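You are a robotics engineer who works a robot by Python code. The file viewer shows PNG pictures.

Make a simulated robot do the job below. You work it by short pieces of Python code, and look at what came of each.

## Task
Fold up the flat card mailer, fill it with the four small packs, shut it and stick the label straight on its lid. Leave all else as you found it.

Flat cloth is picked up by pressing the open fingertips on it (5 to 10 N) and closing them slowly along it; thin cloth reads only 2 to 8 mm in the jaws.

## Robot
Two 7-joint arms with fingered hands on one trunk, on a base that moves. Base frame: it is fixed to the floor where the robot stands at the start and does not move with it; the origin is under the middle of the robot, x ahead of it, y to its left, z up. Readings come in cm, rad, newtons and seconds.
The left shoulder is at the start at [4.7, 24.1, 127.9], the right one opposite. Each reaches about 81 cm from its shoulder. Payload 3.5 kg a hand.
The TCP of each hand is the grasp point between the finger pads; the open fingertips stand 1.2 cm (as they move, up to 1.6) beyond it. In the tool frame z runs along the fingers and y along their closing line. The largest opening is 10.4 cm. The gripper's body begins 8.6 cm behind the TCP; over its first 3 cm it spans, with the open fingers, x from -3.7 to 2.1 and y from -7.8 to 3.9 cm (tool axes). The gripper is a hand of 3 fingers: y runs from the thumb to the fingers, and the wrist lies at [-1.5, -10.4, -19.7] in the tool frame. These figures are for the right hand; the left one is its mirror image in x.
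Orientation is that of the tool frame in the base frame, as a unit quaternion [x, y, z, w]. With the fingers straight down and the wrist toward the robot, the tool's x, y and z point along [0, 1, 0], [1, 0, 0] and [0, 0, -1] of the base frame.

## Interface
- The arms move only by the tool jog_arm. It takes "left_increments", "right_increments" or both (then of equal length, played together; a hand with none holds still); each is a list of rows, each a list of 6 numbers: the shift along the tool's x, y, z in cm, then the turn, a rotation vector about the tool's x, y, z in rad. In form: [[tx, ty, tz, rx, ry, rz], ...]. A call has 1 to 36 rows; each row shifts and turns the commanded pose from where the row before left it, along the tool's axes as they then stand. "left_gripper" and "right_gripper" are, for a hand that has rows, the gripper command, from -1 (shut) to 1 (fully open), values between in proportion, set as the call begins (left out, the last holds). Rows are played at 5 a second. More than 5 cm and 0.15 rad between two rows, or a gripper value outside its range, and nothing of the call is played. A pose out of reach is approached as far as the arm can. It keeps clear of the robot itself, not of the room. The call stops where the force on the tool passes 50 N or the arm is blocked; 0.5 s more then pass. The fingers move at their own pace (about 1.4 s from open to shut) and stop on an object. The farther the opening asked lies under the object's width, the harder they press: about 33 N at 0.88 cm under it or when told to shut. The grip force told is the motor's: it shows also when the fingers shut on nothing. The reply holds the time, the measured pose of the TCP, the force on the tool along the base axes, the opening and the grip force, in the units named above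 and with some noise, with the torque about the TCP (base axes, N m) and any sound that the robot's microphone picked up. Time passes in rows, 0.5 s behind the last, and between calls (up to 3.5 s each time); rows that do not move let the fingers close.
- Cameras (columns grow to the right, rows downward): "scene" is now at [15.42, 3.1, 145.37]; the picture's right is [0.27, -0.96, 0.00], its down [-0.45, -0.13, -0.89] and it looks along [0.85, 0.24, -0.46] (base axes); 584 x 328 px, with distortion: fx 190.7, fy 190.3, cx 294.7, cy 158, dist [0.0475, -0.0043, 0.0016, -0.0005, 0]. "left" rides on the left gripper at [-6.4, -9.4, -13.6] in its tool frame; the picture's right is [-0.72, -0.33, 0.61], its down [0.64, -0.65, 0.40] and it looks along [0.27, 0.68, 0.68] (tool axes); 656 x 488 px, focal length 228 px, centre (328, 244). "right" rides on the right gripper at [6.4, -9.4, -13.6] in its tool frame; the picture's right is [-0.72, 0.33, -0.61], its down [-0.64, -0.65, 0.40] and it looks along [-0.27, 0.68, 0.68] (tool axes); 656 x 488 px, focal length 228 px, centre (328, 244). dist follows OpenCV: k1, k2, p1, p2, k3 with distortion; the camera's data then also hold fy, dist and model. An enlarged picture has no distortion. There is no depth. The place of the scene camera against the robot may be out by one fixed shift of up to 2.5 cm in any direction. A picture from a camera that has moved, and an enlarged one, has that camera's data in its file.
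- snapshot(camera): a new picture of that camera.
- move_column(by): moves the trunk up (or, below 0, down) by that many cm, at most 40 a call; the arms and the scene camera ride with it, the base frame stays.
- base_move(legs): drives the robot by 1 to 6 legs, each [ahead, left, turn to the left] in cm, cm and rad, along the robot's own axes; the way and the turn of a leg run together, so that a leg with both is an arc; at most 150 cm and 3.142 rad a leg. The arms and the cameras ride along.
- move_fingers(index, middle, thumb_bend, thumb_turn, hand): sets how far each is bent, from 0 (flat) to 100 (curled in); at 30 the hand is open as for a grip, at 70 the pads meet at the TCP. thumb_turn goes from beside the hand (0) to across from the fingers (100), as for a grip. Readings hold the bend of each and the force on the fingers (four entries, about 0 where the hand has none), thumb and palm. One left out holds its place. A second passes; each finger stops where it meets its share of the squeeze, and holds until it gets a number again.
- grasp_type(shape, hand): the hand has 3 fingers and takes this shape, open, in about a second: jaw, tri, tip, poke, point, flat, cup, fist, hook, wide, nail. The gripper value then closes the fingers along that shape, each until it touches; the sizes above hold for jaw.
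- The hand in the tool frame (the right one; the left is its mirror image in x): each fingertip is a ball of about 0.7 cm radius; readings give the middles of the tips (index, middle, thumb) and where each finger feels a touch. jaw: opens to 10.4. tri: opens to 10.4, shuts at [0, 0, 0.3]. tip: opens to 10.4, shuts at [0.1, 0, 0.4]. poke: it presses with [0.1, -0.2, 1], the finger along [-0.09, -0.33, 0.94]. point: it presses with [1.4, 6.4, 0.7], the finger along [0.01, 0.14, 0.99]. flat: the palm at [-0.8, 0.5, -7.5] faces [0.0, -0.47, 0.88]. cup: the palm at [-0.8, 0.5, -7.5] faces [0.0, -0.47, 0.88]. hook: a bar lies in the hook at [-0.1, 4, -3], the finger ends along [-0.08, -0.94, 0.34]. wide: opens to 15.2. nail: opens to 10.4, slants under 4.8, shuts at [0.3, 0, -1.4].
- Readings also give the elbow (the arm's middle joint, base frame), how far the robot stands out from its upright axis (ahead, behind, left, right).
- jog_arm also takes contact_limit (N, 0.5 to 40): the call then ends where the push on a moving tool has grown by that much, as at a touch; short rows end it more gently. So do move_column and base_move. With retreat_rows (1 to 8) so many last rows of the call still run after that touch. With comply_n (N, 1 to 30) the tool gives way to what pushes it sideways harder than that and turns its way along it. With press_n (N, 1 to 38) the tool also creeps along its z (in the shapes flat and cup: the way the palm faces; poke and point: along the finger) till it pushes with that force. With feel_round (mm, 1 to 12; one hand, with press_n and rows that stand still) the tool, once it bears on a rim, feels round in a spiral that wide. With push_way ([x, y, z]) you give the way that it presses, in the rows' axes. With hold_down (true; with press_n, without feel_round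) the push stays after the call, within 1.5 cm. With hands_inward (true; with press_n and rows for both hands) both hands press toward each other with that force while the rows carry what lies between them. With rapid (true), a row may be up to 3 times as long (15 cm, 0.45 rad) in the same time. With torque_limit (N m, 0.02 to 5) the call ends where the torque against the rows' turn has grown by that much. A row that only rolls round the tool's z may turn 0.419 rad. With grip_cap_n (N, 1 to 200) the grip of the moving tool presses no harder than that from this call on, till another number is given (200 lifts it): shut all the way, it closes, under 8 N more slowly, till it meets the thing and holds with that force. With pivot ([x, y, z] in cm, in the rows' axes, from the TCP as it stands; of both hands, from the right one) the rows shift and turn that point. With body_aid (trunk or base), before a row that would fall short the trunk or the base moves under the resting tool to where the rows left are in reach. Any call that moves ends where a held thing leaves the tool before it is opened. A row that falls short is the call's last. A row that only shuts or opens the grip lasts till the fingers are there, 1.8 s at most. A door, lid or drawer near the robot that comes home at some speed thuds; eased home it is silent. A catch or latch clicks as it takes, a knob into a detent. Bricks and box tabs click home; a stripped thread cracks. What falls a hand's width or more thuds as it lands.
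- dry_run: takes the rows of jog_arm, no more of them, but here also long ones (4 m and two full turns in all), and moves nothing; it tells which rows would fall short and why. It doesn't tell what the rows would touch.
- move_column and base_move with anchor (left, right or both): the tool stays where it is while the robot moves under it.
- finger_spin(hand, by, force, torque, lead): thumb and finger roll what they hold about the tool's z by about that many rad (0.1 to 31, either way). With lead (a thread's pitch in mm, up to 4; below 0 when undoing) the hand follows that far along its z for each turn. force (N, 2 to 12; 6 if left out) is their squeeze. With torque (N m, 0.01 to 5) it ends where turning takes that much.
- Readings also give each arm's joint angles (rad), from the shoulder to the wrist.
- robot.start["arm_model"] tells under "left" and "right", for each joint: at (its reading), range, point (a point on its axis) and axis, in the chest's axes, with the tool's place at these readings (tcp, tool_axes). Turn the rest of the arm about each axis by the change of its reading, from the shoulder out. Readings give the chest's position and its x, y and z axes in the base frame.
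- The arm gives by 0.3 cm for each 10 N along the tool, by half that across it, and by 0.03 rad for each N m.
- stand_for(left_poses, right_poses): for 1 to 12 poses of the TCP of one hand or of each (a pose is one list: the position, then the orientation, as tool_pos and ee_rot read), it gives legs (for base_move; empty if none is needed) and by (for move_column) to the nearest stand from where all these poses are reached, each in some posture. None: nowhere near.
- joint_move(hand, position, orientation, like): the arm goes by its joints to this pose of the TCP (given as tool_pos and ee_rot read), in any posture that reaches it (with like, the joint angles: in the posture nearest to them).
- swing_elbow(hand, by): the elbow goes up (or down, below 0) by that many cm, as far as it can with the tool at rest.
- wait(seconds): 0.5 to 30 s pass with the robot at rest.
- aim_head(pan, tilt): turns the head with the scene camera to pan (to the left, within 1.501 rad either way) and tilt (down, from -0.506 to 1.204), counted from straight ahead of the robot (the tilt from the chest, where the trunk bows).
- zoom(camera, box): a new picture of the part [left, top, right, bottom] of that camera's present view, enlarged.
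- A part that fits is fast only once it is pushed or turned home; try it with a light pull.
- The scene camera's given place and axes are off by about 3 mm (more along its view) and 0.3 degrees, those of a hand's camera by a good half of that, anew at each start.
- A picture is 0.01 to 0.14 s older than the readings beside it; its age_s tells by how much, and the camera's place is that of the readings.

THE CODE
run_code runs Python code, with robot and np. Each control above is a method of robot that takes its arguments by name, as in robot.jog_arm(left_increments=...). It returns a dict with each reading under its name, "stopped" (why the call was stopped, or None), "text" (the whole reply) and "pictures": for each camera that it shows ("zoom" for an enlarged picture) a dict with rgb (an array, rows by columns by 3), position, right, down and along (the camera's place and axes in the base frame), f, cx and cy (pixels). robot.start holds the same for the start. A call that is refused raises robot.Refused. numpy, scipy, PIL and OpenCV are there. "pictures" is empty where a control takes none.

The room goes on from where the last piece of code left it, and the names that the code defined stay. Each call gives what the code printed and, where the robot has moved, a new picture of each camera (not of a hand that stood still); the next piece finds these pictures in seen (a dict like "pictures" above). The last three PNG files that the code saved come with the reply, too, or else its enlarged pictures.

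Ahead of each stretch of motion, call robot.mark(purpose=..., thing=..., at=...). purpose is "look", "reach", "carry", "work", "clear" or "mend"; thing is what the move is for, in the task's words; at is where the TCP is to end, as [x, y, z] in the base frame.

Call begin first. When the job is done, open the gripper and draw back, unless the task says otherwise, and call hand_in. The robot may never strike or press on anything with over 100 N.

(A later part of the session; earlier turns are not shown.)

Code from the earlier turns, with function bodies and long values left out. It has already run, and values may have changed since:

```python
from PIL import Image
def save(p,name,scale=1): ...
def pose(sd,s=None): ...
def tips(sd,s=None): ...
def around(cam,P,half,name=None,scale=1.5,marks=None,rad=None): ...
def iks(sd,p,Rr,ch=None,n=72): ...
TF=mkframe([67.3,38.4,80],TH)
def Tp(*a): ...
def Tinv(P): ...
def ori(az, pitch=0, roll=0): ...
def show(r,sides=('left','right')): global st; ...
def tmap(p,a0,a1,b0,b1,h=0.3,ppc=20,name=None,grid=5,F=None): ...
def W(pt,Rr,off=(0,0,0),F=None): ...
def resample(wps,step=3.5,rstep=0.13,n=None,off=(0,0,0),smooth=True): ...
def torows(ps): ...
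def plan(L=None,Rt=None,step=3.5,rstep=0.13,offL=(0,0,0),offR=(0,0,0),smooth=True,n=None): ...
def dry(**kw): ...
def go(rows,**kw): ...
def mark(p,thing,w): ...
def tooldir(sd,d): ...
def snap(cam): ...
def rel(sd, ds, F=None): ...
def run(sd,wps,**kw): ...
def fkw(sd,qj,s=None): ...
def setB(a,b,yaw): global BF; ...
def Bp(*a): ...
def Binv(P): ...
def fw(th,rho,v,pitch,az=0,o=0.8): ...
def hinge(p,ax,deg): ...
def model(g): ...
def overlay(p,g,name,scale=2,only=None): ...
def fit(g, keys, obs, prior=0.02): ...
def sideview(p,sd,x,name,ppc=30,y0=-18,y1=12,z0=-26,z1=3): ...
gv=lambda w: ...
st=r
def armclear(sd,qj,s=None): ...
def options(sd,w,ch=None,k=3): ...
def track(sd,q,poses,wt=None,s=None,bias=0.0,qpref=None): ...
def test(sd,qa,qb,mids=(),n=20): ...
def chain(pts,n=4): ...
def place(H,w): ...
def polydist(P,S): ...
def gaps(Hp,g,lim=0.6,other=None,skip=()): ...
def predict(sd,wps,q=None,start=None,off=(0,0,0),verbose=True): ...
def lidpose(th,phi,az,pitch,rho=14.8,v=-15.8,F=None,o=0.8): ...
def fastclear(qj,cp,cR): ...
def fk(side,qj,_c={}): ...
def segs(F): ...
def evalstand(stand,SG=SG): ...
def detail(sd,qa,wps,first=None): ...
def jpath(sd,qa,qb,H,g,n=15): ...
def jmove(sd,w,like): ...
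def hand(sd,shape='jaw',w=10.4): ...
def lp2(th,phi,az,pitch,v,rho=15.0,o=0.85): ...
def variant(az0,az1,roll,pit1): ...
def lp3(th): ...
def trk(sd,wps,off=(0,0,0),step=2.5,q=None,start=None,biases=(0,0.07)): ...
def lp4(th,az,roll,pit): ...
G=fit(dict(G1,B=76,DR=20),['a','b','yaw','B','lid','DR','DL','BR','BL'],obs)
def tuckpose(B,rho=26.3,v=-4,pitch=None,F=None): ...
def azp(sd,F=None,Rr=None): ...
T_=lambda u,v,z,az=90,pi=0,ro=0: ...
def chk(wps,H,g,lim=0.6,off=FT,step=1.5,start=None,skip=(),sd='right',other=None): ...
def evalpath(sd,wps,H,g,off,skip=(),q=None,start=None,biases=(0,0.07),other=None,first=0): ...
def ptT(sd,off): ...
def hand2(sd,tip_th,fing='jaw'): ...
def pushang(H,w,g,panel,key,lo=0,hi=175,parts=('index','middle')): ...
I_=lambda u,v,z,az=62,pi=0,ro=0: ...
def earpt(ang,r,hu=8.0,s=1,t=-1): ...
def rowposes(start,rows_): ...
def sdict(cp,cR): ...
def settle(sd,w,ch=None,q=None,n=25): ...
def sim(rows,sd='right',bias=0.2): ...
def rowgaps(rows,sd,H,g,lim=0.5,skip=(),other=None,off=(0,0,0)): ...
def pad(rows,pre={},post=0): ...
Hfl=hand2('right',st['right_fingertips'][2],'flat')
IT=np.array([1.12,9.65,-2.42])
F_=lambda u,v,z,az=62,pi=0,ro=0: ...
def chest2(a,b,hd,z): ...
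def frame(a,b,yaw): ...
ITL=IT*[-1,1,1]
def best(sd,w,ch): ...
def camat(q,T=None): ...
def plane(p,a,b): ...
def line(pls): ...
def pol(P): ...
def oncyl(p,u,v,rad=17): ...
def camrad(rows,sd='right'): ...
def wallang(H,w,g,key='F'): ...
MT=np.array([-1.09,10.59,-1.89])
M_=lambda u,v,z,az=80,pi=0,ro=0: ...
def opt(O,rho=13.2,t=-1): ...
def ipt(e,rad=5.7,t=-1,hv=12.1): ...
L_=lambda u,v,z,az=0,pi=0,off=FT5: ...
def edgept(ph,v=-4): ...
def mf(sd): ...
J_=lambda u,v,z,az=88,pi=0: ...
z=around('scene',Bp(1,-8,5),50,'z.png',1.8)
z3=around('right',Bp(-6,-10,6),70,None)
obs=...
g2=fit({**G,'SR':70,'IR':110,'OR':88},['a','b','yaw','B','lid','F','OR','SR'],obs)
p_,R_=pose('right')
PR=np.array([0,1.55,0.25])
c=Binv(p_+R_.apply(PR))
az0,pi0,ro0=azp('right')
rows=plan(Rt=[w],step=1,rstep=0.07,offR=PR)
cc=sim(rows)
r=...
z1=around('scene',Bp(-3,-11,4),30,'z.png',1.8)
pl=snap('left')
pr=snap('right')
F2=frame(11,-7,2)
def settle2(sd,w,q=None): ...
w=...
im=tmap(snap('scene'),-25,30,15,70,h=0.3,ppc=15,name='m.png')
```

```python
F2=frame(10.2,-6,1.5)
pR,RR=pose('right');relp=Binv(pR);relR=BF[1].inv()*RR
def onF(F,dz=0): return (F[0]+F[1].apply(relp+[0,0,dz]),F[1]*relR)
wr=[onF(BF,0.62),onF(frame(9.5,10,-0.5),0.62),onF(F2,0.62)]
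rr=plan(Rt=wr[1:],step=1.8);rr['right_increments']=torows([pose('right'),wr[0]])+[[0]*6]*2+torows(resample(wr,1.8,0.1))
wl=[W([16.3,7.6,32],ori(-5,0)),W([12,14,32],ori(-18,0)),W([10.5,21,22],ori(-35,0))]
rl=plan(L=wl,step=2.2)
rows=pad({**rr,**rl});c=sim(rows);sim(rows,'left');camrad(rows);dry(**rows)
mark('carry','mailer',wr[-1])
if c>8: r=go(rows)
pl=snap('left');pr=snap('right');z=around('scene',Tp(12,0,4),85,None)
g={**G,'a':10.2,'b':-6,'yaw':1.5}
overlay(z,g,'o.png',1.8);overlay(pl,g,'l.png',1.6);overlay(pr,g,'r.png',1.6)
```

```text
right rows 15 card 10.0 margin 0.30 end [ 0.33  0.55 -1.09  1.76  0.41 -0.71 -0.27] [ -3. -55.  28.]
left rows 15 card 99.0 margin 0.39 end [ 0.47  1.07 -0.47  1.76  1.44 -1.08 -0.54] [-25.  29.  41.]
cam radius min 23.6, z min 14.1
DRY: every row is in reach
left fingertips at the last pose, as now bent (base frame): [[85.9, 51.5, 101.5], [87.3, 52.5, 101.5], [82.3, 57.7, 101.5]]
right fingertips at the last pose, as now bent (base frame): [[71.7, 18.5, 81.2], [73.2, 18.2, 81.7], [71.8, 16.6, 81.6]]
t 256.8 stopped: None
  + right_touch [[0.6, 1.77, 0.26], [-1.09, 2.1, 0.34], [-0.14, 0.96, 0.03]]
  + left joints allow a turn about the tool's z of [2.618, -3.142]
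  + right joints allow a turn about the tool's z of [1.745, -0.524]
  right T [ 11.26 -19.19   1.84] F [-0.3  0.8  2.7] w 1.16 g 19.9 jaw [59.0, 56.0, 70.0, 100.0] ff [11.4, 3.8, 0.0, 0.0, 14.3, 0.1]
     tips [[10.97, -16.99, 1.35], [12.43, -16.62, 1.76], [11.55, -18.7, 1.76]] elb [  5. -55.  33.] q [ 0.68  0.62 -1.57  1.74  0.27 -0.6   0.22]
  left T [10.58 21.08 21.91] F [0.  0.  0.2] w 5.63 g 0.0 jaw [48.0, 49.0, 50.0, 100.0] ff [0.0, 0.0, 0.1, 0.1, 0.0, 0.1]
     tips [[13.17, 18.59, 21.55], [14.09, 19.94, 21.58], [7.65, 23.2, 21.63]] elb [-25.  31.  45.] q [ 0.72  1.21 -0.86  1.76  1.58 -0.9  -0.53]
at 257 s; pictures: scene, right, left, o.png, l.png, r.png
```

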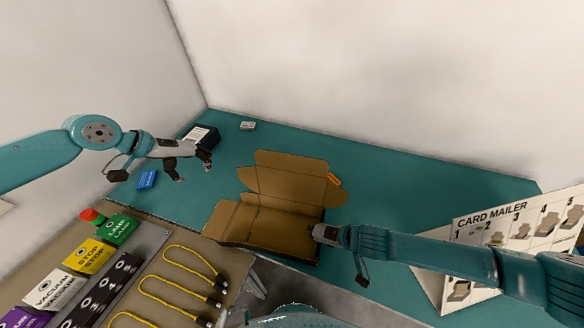

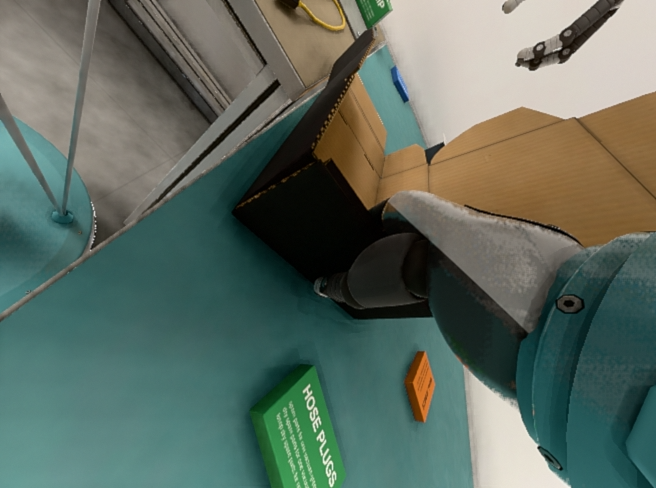

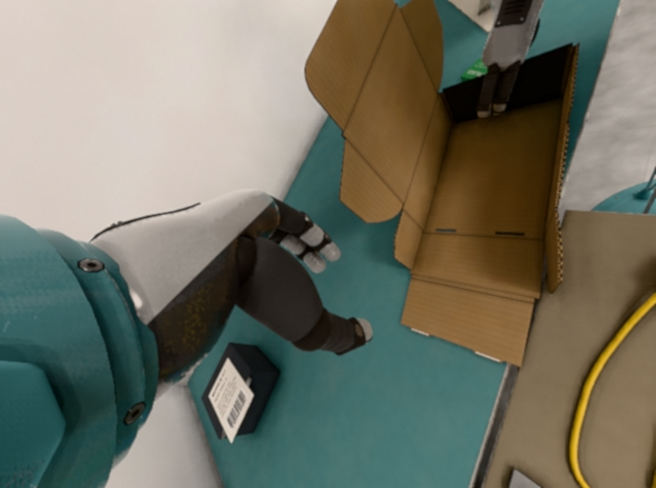

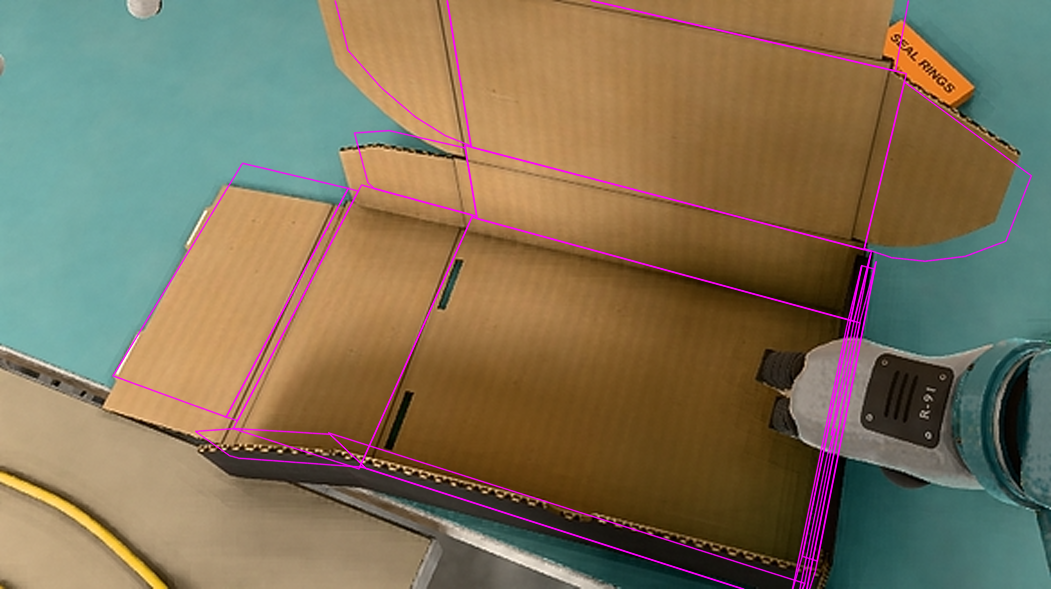

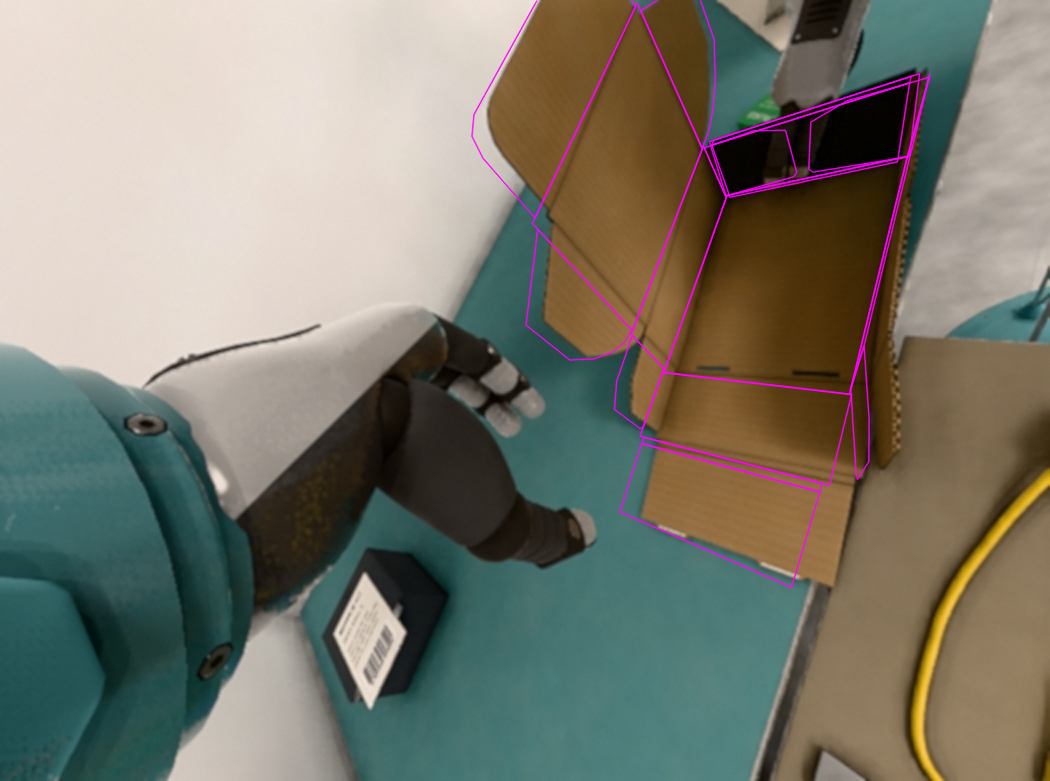

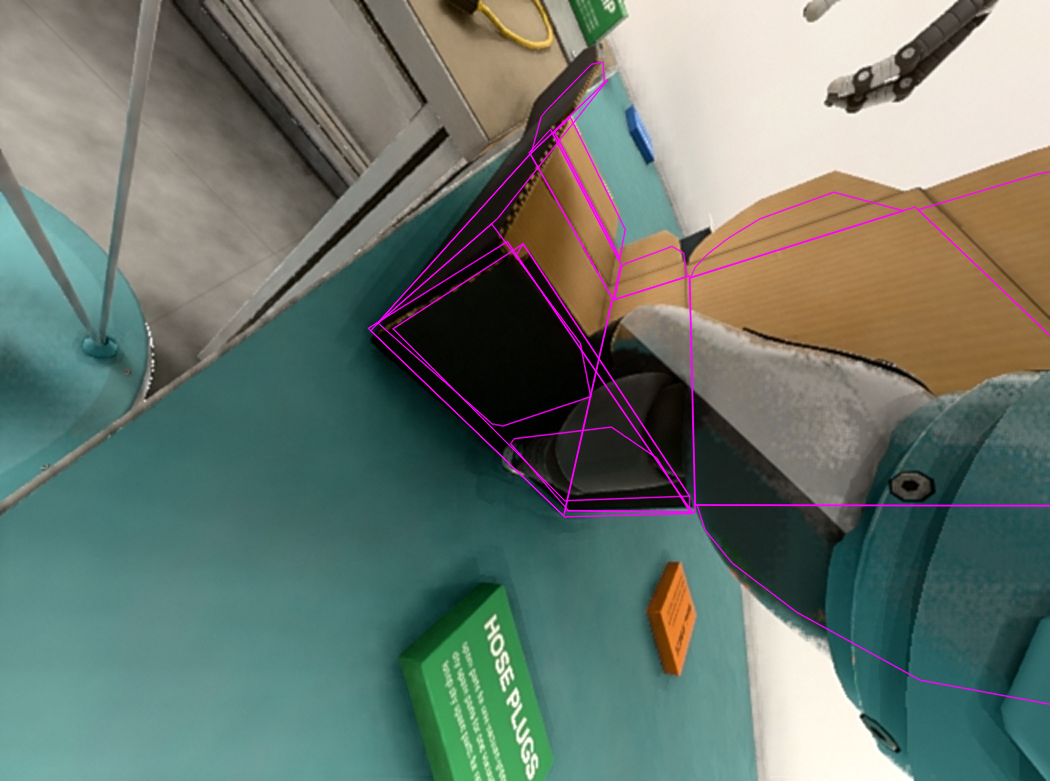

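```python
print(armclear('right',np.array(st['right_joint angles'])))
LABPIC=[pl]
obs=[(z,1.8,'IL',2,223,186),(z,1.8,'IL',1,103,408),(z,1.8,'base',2,466,229),(z,1.8,'lid',0,851,238),(z,1.8,'lid',1,888,62),(z,1.8,'lid',3,464,156),(z,1.8,'FL',3,199,450),(z,1.8,'BL',3,341,150),
(pl,1.6,'IL',2,642,519),(pl,1.6,'IL',1,834,586),(pl,1.6,'base',2,677,372),(pl,1.6,'base',1,729,198),(pl,1.6,'lid',2,551,216),(pl,1.6,'F',1,930,70),(pr,1.6,'OR',0,373,338),(pr,1.6,'lid',2,920,188)]
g2=fit({**G,'a':9.5,'b':-6,'yaw':5},['a','b','yaw','B','lid','F','FL','BL'],obs)
G.update(g2);setB(G['a'],G['b'],G['yaw']);overlay(z,G,'o.png',1.8)
Hlf={k:v*[-1,1,1,1] for k,v in Hfl.items()};ITL=IT*[-1,1,1];MTL=MT*[-1,1,1]
LF_=lambda u,v,z,az,pi=0,ro=0:W([u,v,z],ori(az,pi,ro),ITL,BF)
HR=place(hand('right','jaw',1.2),pose('right'))
wb=[LF_(10.6,18.0,2.6,-50),LF_(7.6,17.5,2.6,-52),LF_(4.8,15.8,2.7,-55),LF_(3.2,12.9,2.8,-60),LF_(3.2,10.0,2.8,-65),LF_(4.3,8.2,2.8,-69),LF_(5.2,7.6,2.8,-72)]
for w in wb:
    print(Binv(w[0]+w[1].apply(ITL)).round(1),pushang(Hlf,w,G,'BL','BL',lo=-20),gaps(place(Hlf,w),G,0.6,HR,skip=('BL',)),gaps({'thumb':place(Hlf,w)['thumb']},{**G,'BL':pushang(Hlf,w,G,'BL','BL',lo=-20) or 0},0.6),'d%.1f'%iks('left',*w,n=4)[1])
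```

```text
(8.7, array([  6., -41.,  27.]))
{'a': 9.69, 'b': -6.3, 'yaw': 4.73, 'B': 81.68, 'lid': 5.62, 'F': 83.37, 'FL': -4.7, 'BL': 0.25} err [0.29 0.35 0.36 0.55 0.71 0.1  0.03 0.04 0.4  0.5  0.4  0.54 0.61 0.19 0.46 0.39]
[10.6 18.   2.6] -1.0 [] [] d54.4
[ 7.6 17.5  2.6] 22.0 [] [] d52.8
[ 4.8 15.8  2.7] 49.0 [] [] d51.1
[ 3.2 12.9  2.8] 87.0 [] [] d50.1
[ 3.2 10.   2.8] 142.0 [] [] d50.3
[4.3 8.2 2.8] 172.0 [('middle', 'B', 0.5)] [] d51.5
[5.2 7.6 2.8] 176.0 [('middle', 'B', -0.3)] [] d52.7
at 257 s; pictures: o.png
```

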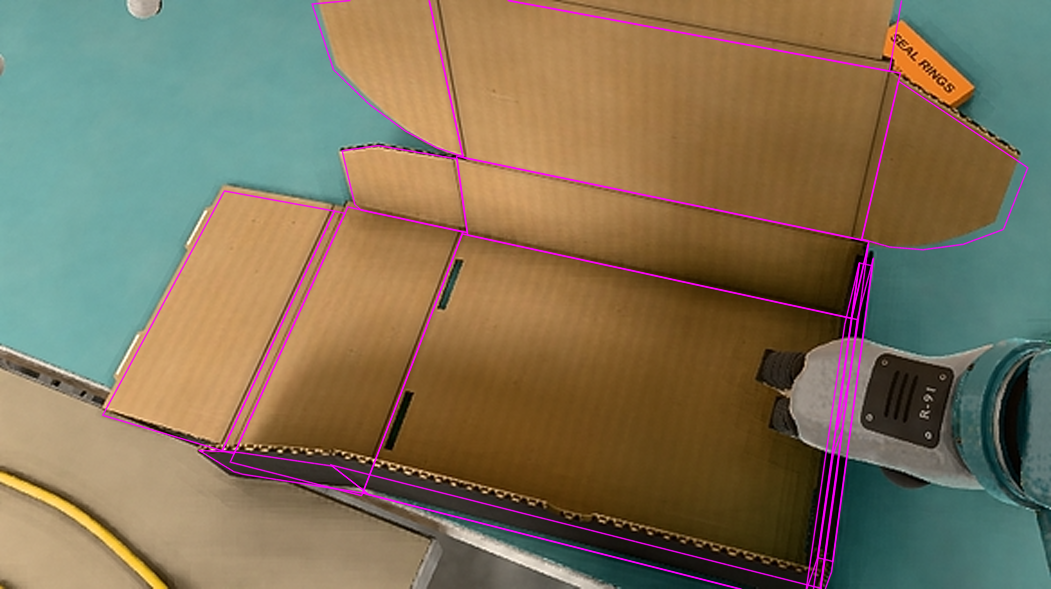

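```python
mark('work','mailer, held down by its right wall',pose('right'))
r=go({'right_increments':[[0]*6]*5},press_n=16,hold_down=True,push_way=tooldir('right',[0,0,-1]))
wa=[LF_(11.3,22,14,-46),LF_(11.4,21.3,6,-49),LF_(11.2,19.0,2.8,-50)]
mark('reach','back left ear of the mailer',wa[-1])
r=robot.grasp_type(shape='flat',hand='left');show(r,['left']);print(st['left_fingertips'],Binv(tips('left')))
rl=plan(L=wa,step=2.8,offL=ITL);sim(rl,'left');rowgaps(rl,'left',Hlf,G,0.8,off=ITL)
pl=snap('left');z=around('scene',Tp(12,0,4),85,None);overlay(z,G,'o.png',1.8)
```

```text
t 258.0 stopped: None
  + left_mean force [0.18, 0.07, -0.29]
  + right_mean force [-1.91, -1.77, 13.45]
  + right_still pressing with 16
  + right_touch [[0.68, 1.79, 0.39], [-1.07, 2.04, 0.17], [-0.13, 0.91, 0.03]]
  + right joints allow a turn about the tool's z of [1.745, -0.524]
  right T [ 11.26 -19.3    1.62] F [-1.5 -4.4 17.7] w 1.14 g 20.1 jaw [60.0, 57.0, 70.0, 100.0] ff [13.2, 3.4, 0.0, 0.1, 18.1, 0.0]
     tips [[10.97, -17.1, 1.16], [12.41, -16.86, 1.75], [11.51, -18.9, 1.46]] elb [  4. -55.  32.] q [ 0.68  0.62 -1.56  1.73  0.26 -0.59  0.22]
t 258.9 stopped: None
  + right_still pressing with 16
  + right_touch [[0.64, 1.84, 0.38], [-1.14, 1.99, 0.22], [-0.19, 0.88, 0.17]]
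  left T [10.42 21.11 21.98] F [-1.   0.5  0.6] w 9.63 g 0.1 flat [2.0, 4.0, 33.0, 8.0] ff [0.0, 0.0, 0.1, 0.0, 0.1, 0.1]
     tips [[17.6, 14.78, 24.31], [19.27, 16.24, 23.26], [12.1, 14.25, 26.61]] elb [-25.  31.  45.] q [ 0.72  1.21 -0.86  1.76  1.58 -0.9  -0.53]
[[-1.11, 9.51, -2.32], [1.05, 10.05, -1.28], [-4.69, 5.29, -4.61]] [[ 9.62 20.36 24.31]
 [11.41 21.68 23.26]
 [ 4.09 20.29 26.61]]
left rows 9 card 99.0 margin 0.81 end [ 0.5   0.49 -0.33  0.85  1.29 -1.07 -1.43] [-16.  19.  31.]
at 259 s; pictures: scene, left, o.png
```

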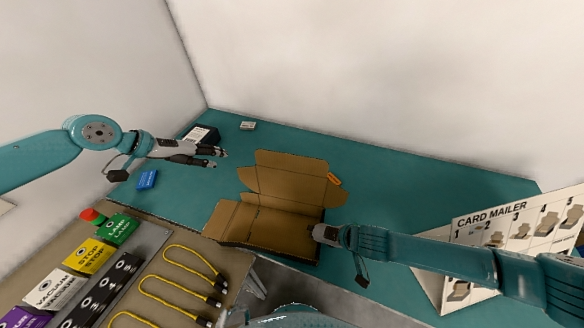

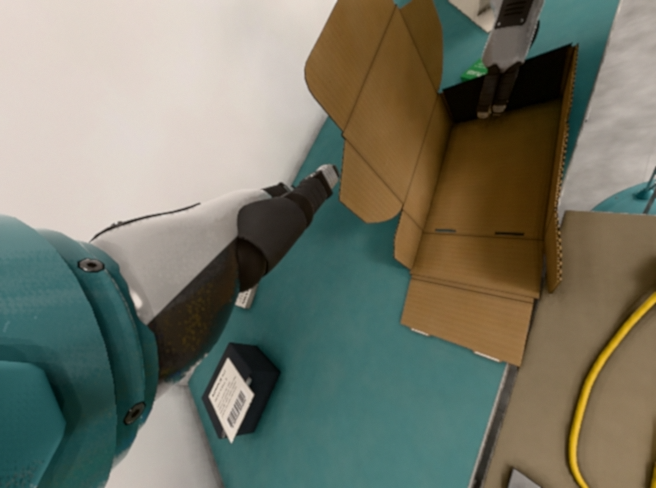

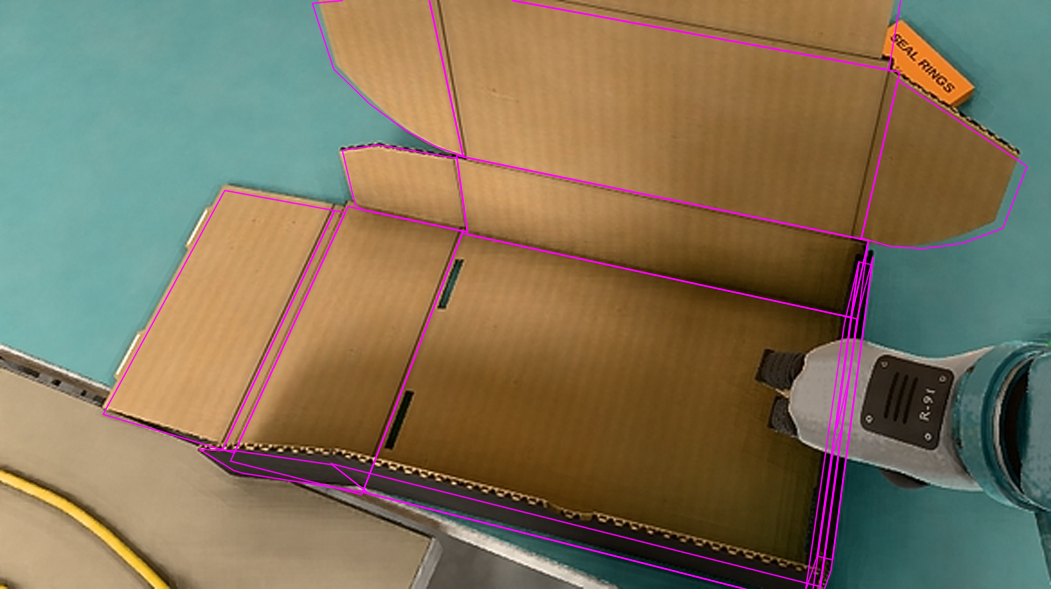

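```python
r=go(rl);print(Binv(tips('left')),st['left_fingertips'])
pl=snap('left');overlay(pl,G,'l.png',1.6)
```

```text
t 261.2 stopped: None
  + right_still pressing with 16
  + right_touch [[0.6, 1.86, 0.46], [-1.09, 2.06, 0.26], [-0.18, 0.9, 0.07]]
  + left joints allow a turn about the tool's z of [0.349, -0.349]
  left T [13.44 21.15  0.28] F [-0.1  0.6 -0.1] w 0.0 g 0.0 flat [0.0, 0.0, 32.0, 0.0] ff [0.0, 0.0, 0.0, 0.1, 0.1, 0.0]
     tips [[19.43, 13.47, 2.77], [21.57, 14.4, 2.24], [14.55, 14.27, 4.92]] elb [-16.  22.  34.] q [ 0.64  0.65 -0.87  0.84  1.74 -0.85 -1.42]
[[11.33 18.9   2.77]
 [13.55 19.65  2.24]
 [ 6.54 20.1   4.92]] [[-1.11, 9.68, -2.48], [1.07, 10.52, -1.93], [-4.0, 5.69, -4.66]]
at 261 s; pictures: scene, right, left, l.png
```

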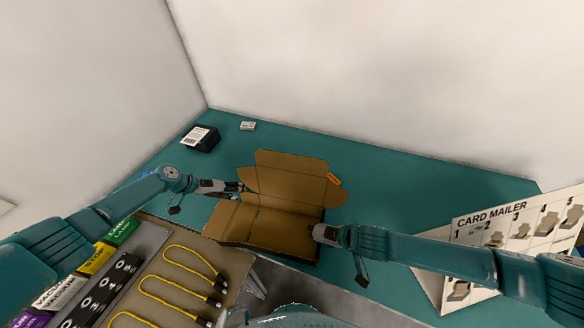

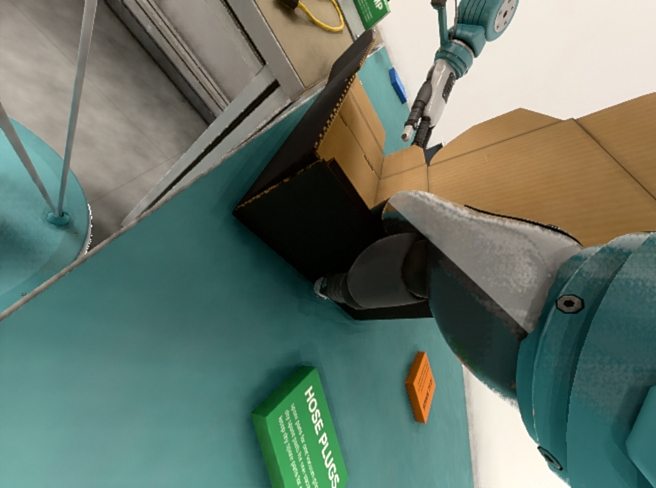

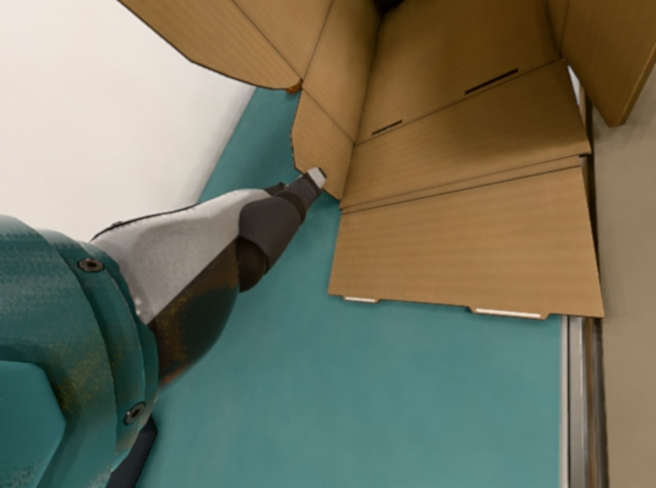

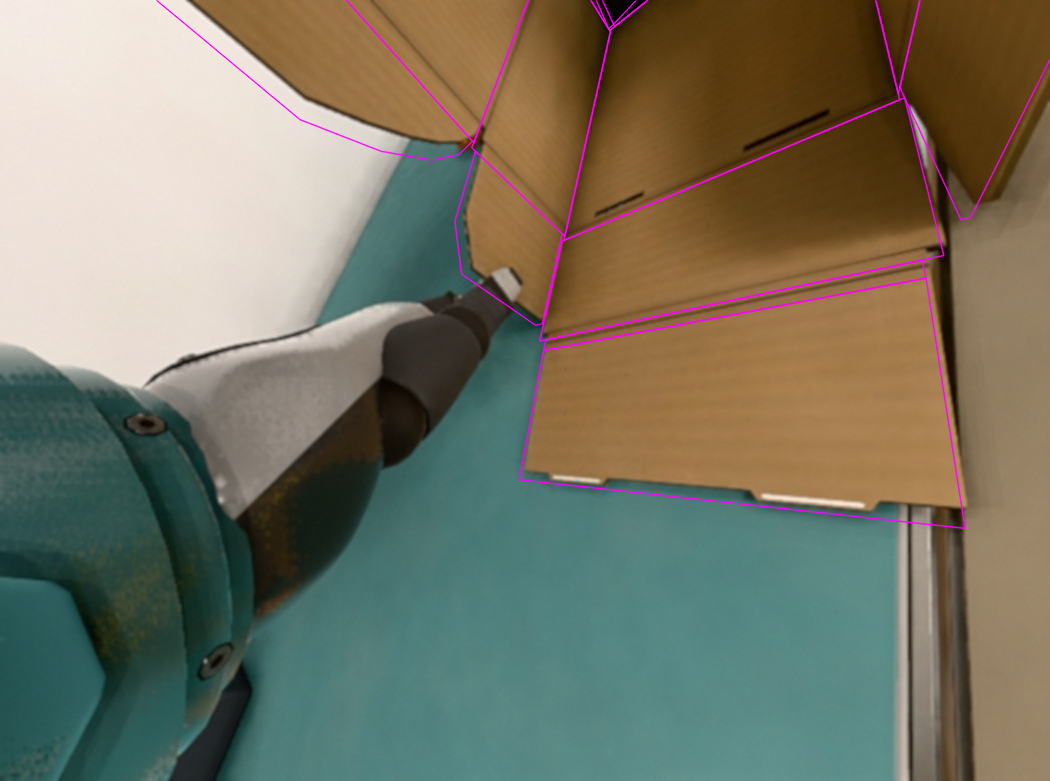

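```python
obs=[(pl,1.6,'base',2,564,236),(pl,1.6,'base',3,903,95),(pl,1.6,'IL',2,526,470),(pl,1.6,'IL',1,967,507),(pl,1.6,'BL',3,471,268),(pl,1.6,'lid',3,483,133),(pl,1.6,'OL',1,945,245),(pl,1.6,'OL',2,542,336),(z,1.8,'IL',2,223,186),(z,1.8,'base',2,466,229),(z,1.8,'lid',3,464,156),(z,1.8,'lid',0,851,238)]
g2=fit(G,['a','b','yaw','B','tr','h'],obs)
g2=fit(G,['a','b','yaw','B'],obs);G.update(g2);G['lid']=3;setB(G['a'],G['b'],G['yaw'])
wb=[LF_(10.2,17.9,2.6,-51),LF_(7.6,17.5,2.6,-52),LF_(4.8,15.8,2.7,-55),LF_(3.1,12.9,2.8,-60),LF_(3.0,10.2,2.8,-66),LF_(3.9,8.5,2.8,-72)]
for w in wb: print(Binv(w[0]+w[1].apply(ITL)).round(1),pushang(Hlf,w,G,'BL','BL',lo=-20),gaps(place(Hlf,w),G,0.6,HR,skip=('BL',)))
rl=plan(L=wb,step=1.4,offL=ITL);sim(rl,'left');dry(**rl)
```

```text
{'a': 9.87, 'b': -6.53, 'yaw': 5.36, 'B': 85.43, 'tr': -0.35, 'h': 0.16} err [0.11 0.23 0.37 0.18 0.23 0.3  0.01 0.15 0.45 0.23 0.38 0.63]
{'a': 9.92, 'b': -6.53, 'yaw': 5.5, 'B': 85.26} err [0.15 0.23 0.37 0.16 0.21 0.28 0.03 0.16 0.45 0.24 0.38 0.66]
[10.2 17.9  2.6] 0.0 []
[ 7.6 17.5  2.6] 20.0 []
[ 4.8 15.8  2.7] 48.0 []
[ 3.1 12.9  2.8] 87.0 []
[ 3.  10.2  2.8] 139.0 []
[3.9 8.5 2.8] 168.0 []
left rows 12 card 99.0 margin 0.84 end [ 0.41  0.5  -0.49  1.14  1.29 -1.17 -1.46] [-19.  18.  29.]
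DRY: every row is in reach
left fingertips at the last pose, as now bent (base frame): [[80.4, 36.1, 82.9], [82.7, 35.4, 82.3], [77.2, 39.9, 85.1]]
at 261 s; pictures: scene
```

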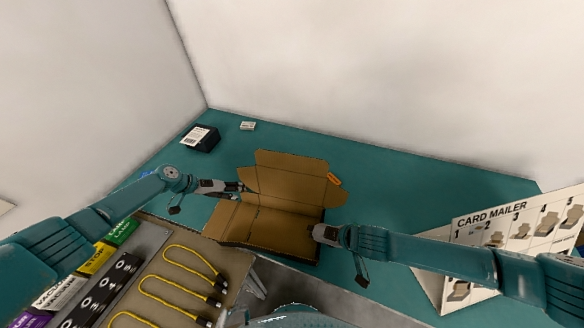

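```python
mark('work','back left ear of the mailer',wb[-1])
r=go(pad(rl,post=2));print(mf('left'),Binv(tips('left')))
pl=snap('left');overlay(pl,{**G,'BL':166},'l.png',1.6);z=around('scene',Bp(1,10,4),50,None);overlay(z,{**G,'BL':166},'o.png',1.8)
```

```text
t 265.1 stopped: None
  + left_mean force [-0.84, 0.35, 0.24]
  + left_touch [None, [1.43, 11.49, -1.96], None]
  + right_mean force [-1.91, -1.87, 15.37]
  + right_still pressing with 16
  + right_touch [[0.56, 1.84, 0.41], [-1.08, 1.96, 0.18], [-0.08, 0.96, 0.14]]
  + left joints allow a turn about the tool's z of [0.873, -0.524]
  left T [10.24 11.54  0.3 ] F [-1.  -0.5  0.4] w 0.0 g 0.0 flat [0.0, 0.0, 32.0, 0.0] ff [0.0, 1.7, 0.0, 0.0, 0.0, 0.0]
     tips [[12.87, 2.26, 2.82], [15.32, 2.14, 2.3], [8.82, 4.76, 4.99]] elb [-17.  23.  34.] q [ 0.61  0.67 -1.01  1.12  1.67 -0.91 -1.44]
[-0.9   0.13  0.24] [[ 3.78  8.46  2.82]
 [ 6.21  8.12  2.3 ]
 [-0.02 11.34  4.99]]
at 265 s; pictures: scene, right, left, l.png, o.png
```

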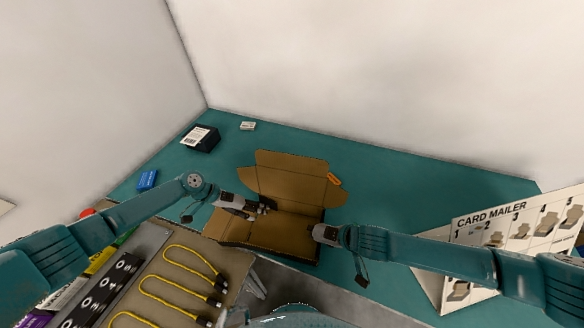

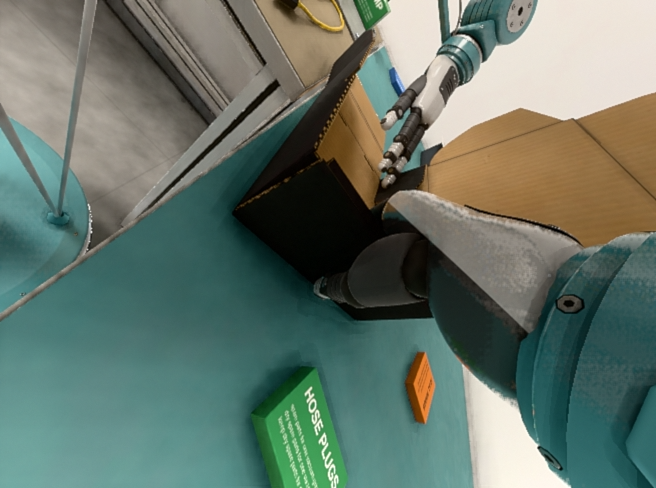

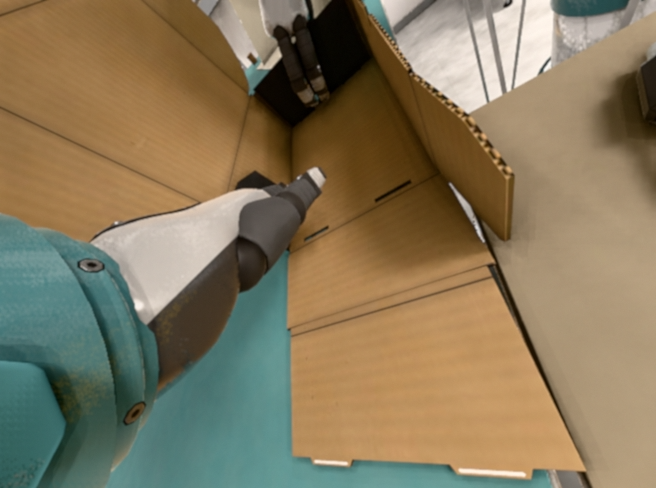

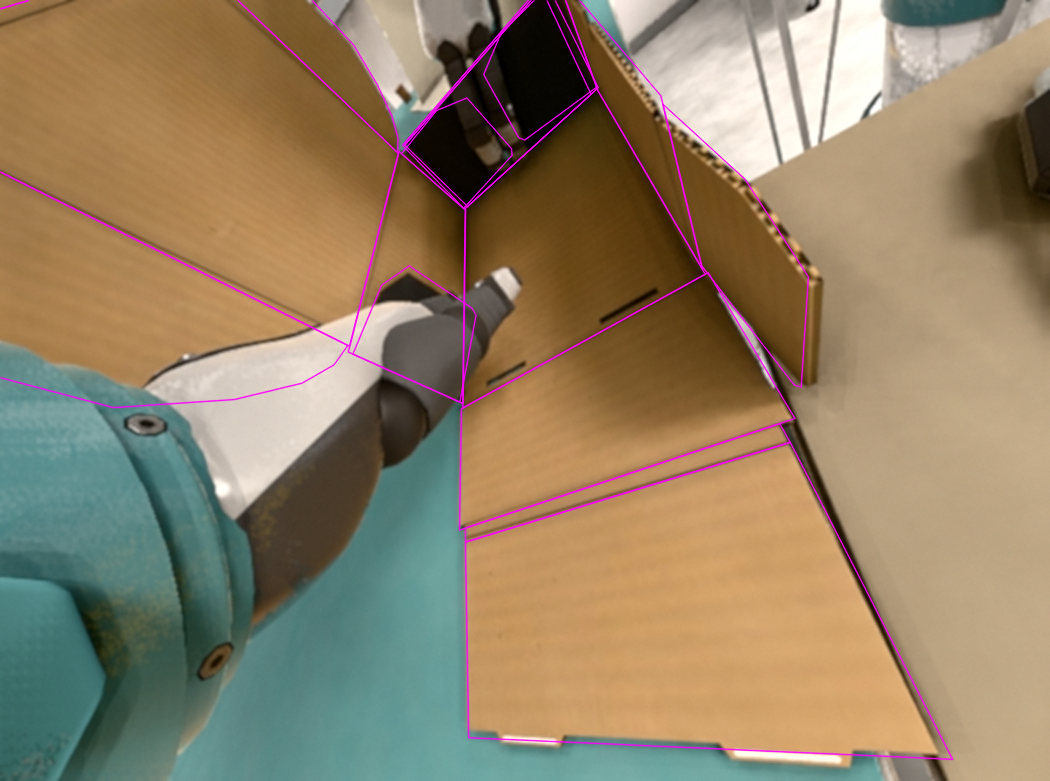

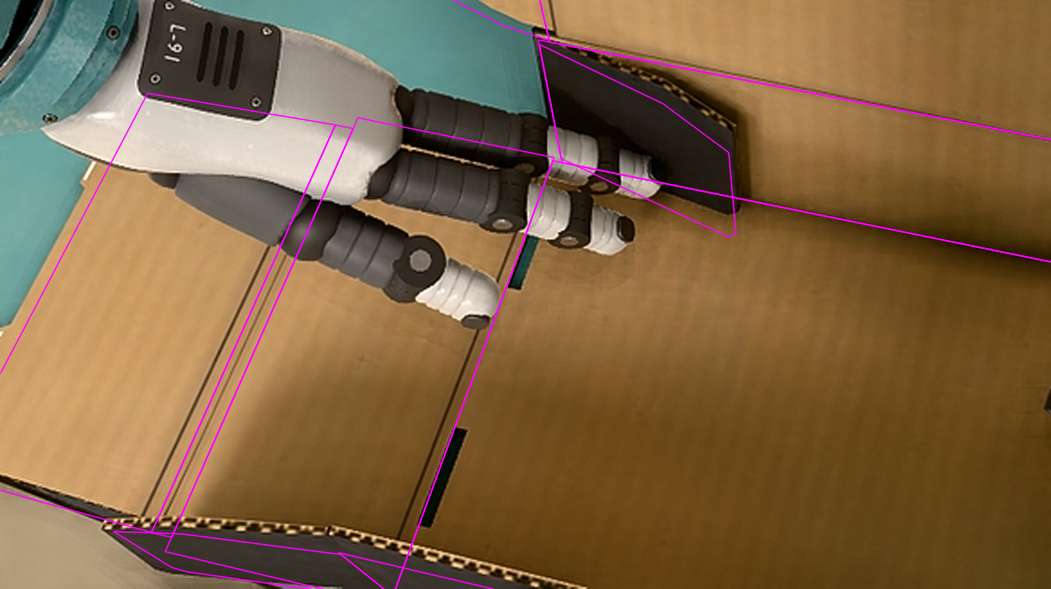

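```python
z=around('scene',Bp([0,4,4]),130,'s.png',1.6)
save(snap('left'),'l.png',1.5);save(snap('right'),'r.png',1.5)
```

```text
at 265 s; pictures: s.png, l.png, r.png
```

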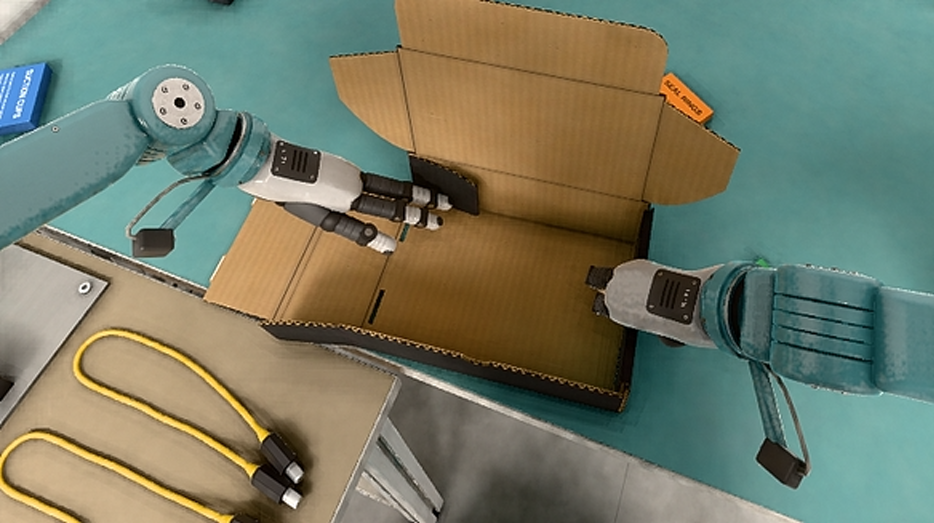

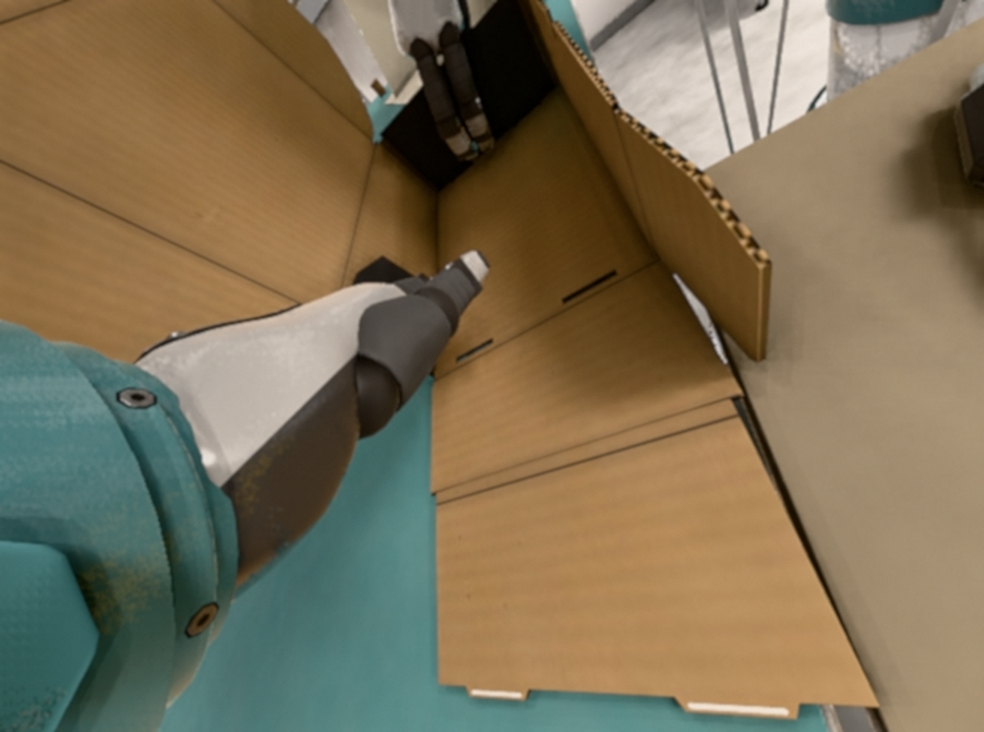

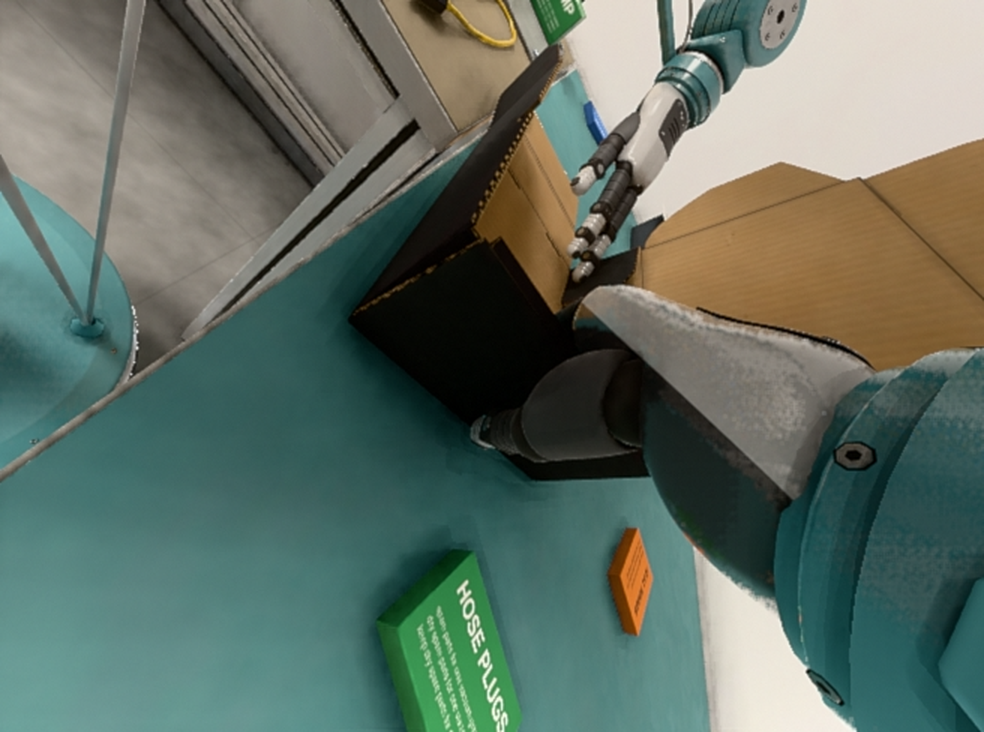

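```python
print(Tinv(BF[0]),BF[1].as_rotvec(),Binv(pose('left')[0]+pose('left')[1].apply(ITL)),azp('left'))
print({k:(Hlf[k].round(1).tolist()[::6]) for k in Hlf})
```

```text
[ 9.92 -6.53  0.  ] [ 0.    0.   -0.25] [3.93 8.44 2.76] (np.float64(-72.2), np.float64(0.2), np.float64(-0.1))
{'palm': [[1.0, -4.6, -13.0, 1.8], [1.0, 0.5, -9.6, 1.8], [-0.6, -1.9, -11.3, 1.9]], 'wrist': [[1.5, -6.3, -14.6, 3.3]], 'cam': [[-6.9, -10.2, -14.4, 2.2]], 'thumb': [[-1.2, -3.2, -9.3, 1.5], [-3.4, -0.4, -7.7, 1.4], [-4.1, 3.7, -5.6, 1.0]], 'index': [[-0.9, 2.8, -7.3, 1.0], [-1.0, 7.4, -4.1, 0.8], [-1.1, 9.6, -2.4, 0.7]], 'middle': [[1.3, 3.3, -8.0, 1.0], [1.1, 8.1, -4.0, 0.8], [1.1, 10.6, -1.9, 0.7]]}
at 265 s; pictures: none, as the robot has not moved
```

```python
g={**G,'BL':84}
path1=[LF_(2.0,13.5,4.2,-76),LF_(-3.5,21.0,3.8,-82),LF_(-11.0,22.6,3.1,-88),LF_(-12.8,19.2,2.8,-88)]
path2=[LF_(-11.6,18.5,2.9,-93),LF_(-8.8,18.3,3,-96),LF_(-6.3,16.8,3,-100),LF_(-4.3,13.6,3,-104),LF_(-4,10.8,3,-107),LF_(-5.4,8.7,3,-108),LF_(-6.0,8.5,3,-108)]
rows1=plan(L=path1,offL=ITL,step=3)
print(len(rows1['left_increments']));rowgaps(rows1,'left',Hlf,g,0.6,off=ITL)
for w in path2:
    print(Binv(w[0]+w[1].apply(ITL)).round(1),pushang(Hlf,w,g,'FL','FL'),pushang(Hlf,w,g,'FL','FL',parts=('thumb',)),gaps(place(Hlf,w),g,0.6,skip=('FL',)))
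rows=plan(L=path1+path2,offL=ITL,step=2.2)
print(len(rows['left_increments']));sim(rows,'left');camrad(rows,'left');dry(**rows)
```

```text
9
   0 [ 3.  11.1  3.8] [('index', 'BL', -0.8), ('middle', 'BL', -0.8)]
   1 [ 1.9 13.7  4.2] [('index', 'BL', 0.5), ('middle', 'BL', 0.3)]
[-11.6  18.5   2.9] None None []
[-8.8 18.3  3. ] 22.0 None []
[-6.3 16.8  3. ] 54.0 None []
[-4.3 13.6  3. ] 95.0 26.0 []
[-4.  10.8  3. ] 122.0 47.0 []
[-5.4  8.7  3. ] 152.0 63.0 []
[-6.   8.5  3. ] 161.0 60.0 []
21
left rows 21 card 99.0 margin 0.42 end [ 0.46  0.38 -0.41  1.03  1.11 -1.59 -1.98] [-16.  16.  29.]
cam radius min 48.4, z min 14.8
DRY: every row is in reach
left fingertips at the last pose, as now bent (base frame): [[70.8, 38.7, 83.2], [72.0, 36.6, 82.7], [70.4, 43.5, 85.4]]
at 265 s; pictures: scene
```

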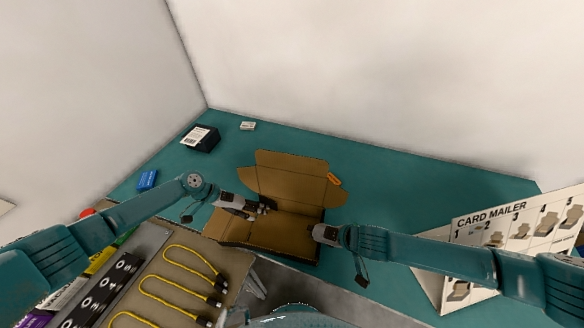

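```python
path2[-1]=LF_(-6.15,8.5,3,-108)
mark('reach','mailer front left ear',path1[-1])
r=go(plan(L=path1,offL=ITL,step=3))
mark('work','mailer front left ear',path2[-1])
rows=plan(L=path2,offL=ITL,step=1.7)
r=go(pad(rows,post=2))
print(Binv(tips('left')).round(2),mf('left'),pushang(Hlf,pose('left'),g,'FL','FL'))
z=around('scene',Bp([-3,8,4]),80,'s.png',1.6)
```

```text
t 267.4 stopped: None
  + right_still pressing with 16
  + right_touch [[0.58, 1.82, 0.48], [-1.19, 1.98, 0.19], [-0.22, 0.86, 0.12]]
  + left joints allow a turn about the tool's z of [2.793, -0.873]
  left T [-5.02 21.07  0.57] F [-0.3 -0.  -0.4] w 0.0 g 0.1 flat [0.0, 0.0, 32.0, 0.0] ff [0.1, 0.0, 0.1, 0.0, 0.1, 0.0]
     tips [[-4.93, 11.4, 3.04], [-2.45, 10.67, 2.54], [-8.17, 14.88, 5.25]] elb [-26.  28.  37.] q [ 0.34  1.01 -0.9   1.29  1.87 -1.05 -1.91]
t 270.6 stopped: None
  + left_mean force [0.96, -0.11, 0.05]
  + left_touch [[-1.6, 10.49, -2.39], None, None]
  + right_mean force [-2.01, -1.31, 14.92]
  + right_still pressing with 16
  + right_touch [[0.61, 1.92, 0.46], [-1.25, 2.04, 0.25], [-0.34, 0.89, 0.11]]
  + left joints allow a turn about the tool's z of [1.745, -2.967]
  left T [ 6.26 10.51  0.47] F [ 0.7  0.9 -1.2] w 0.0 g 0.1 flat [0.0, 0.0, 32.0, 0.0] ff [0.9, 0.1, 0.0, 0.0, 0.0, 0.1]
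     tips [[3.13, 1.4, 2.78], [5.02, -0.13, 2.42], [1.12, 5.81, 5.11]] elb [-14.  21.  34.] q [ 0.69  0.61 -1.07  1.05  1.64 -1.27 -1.91]
[[-6.    8.55  2.78]
 [-4.27  6.84  2.42]
 [-7.58 13.12  5.11]] [0.96 0.13 0.05] 162.0
at 271 s; pictures: scene, left, s.png
```

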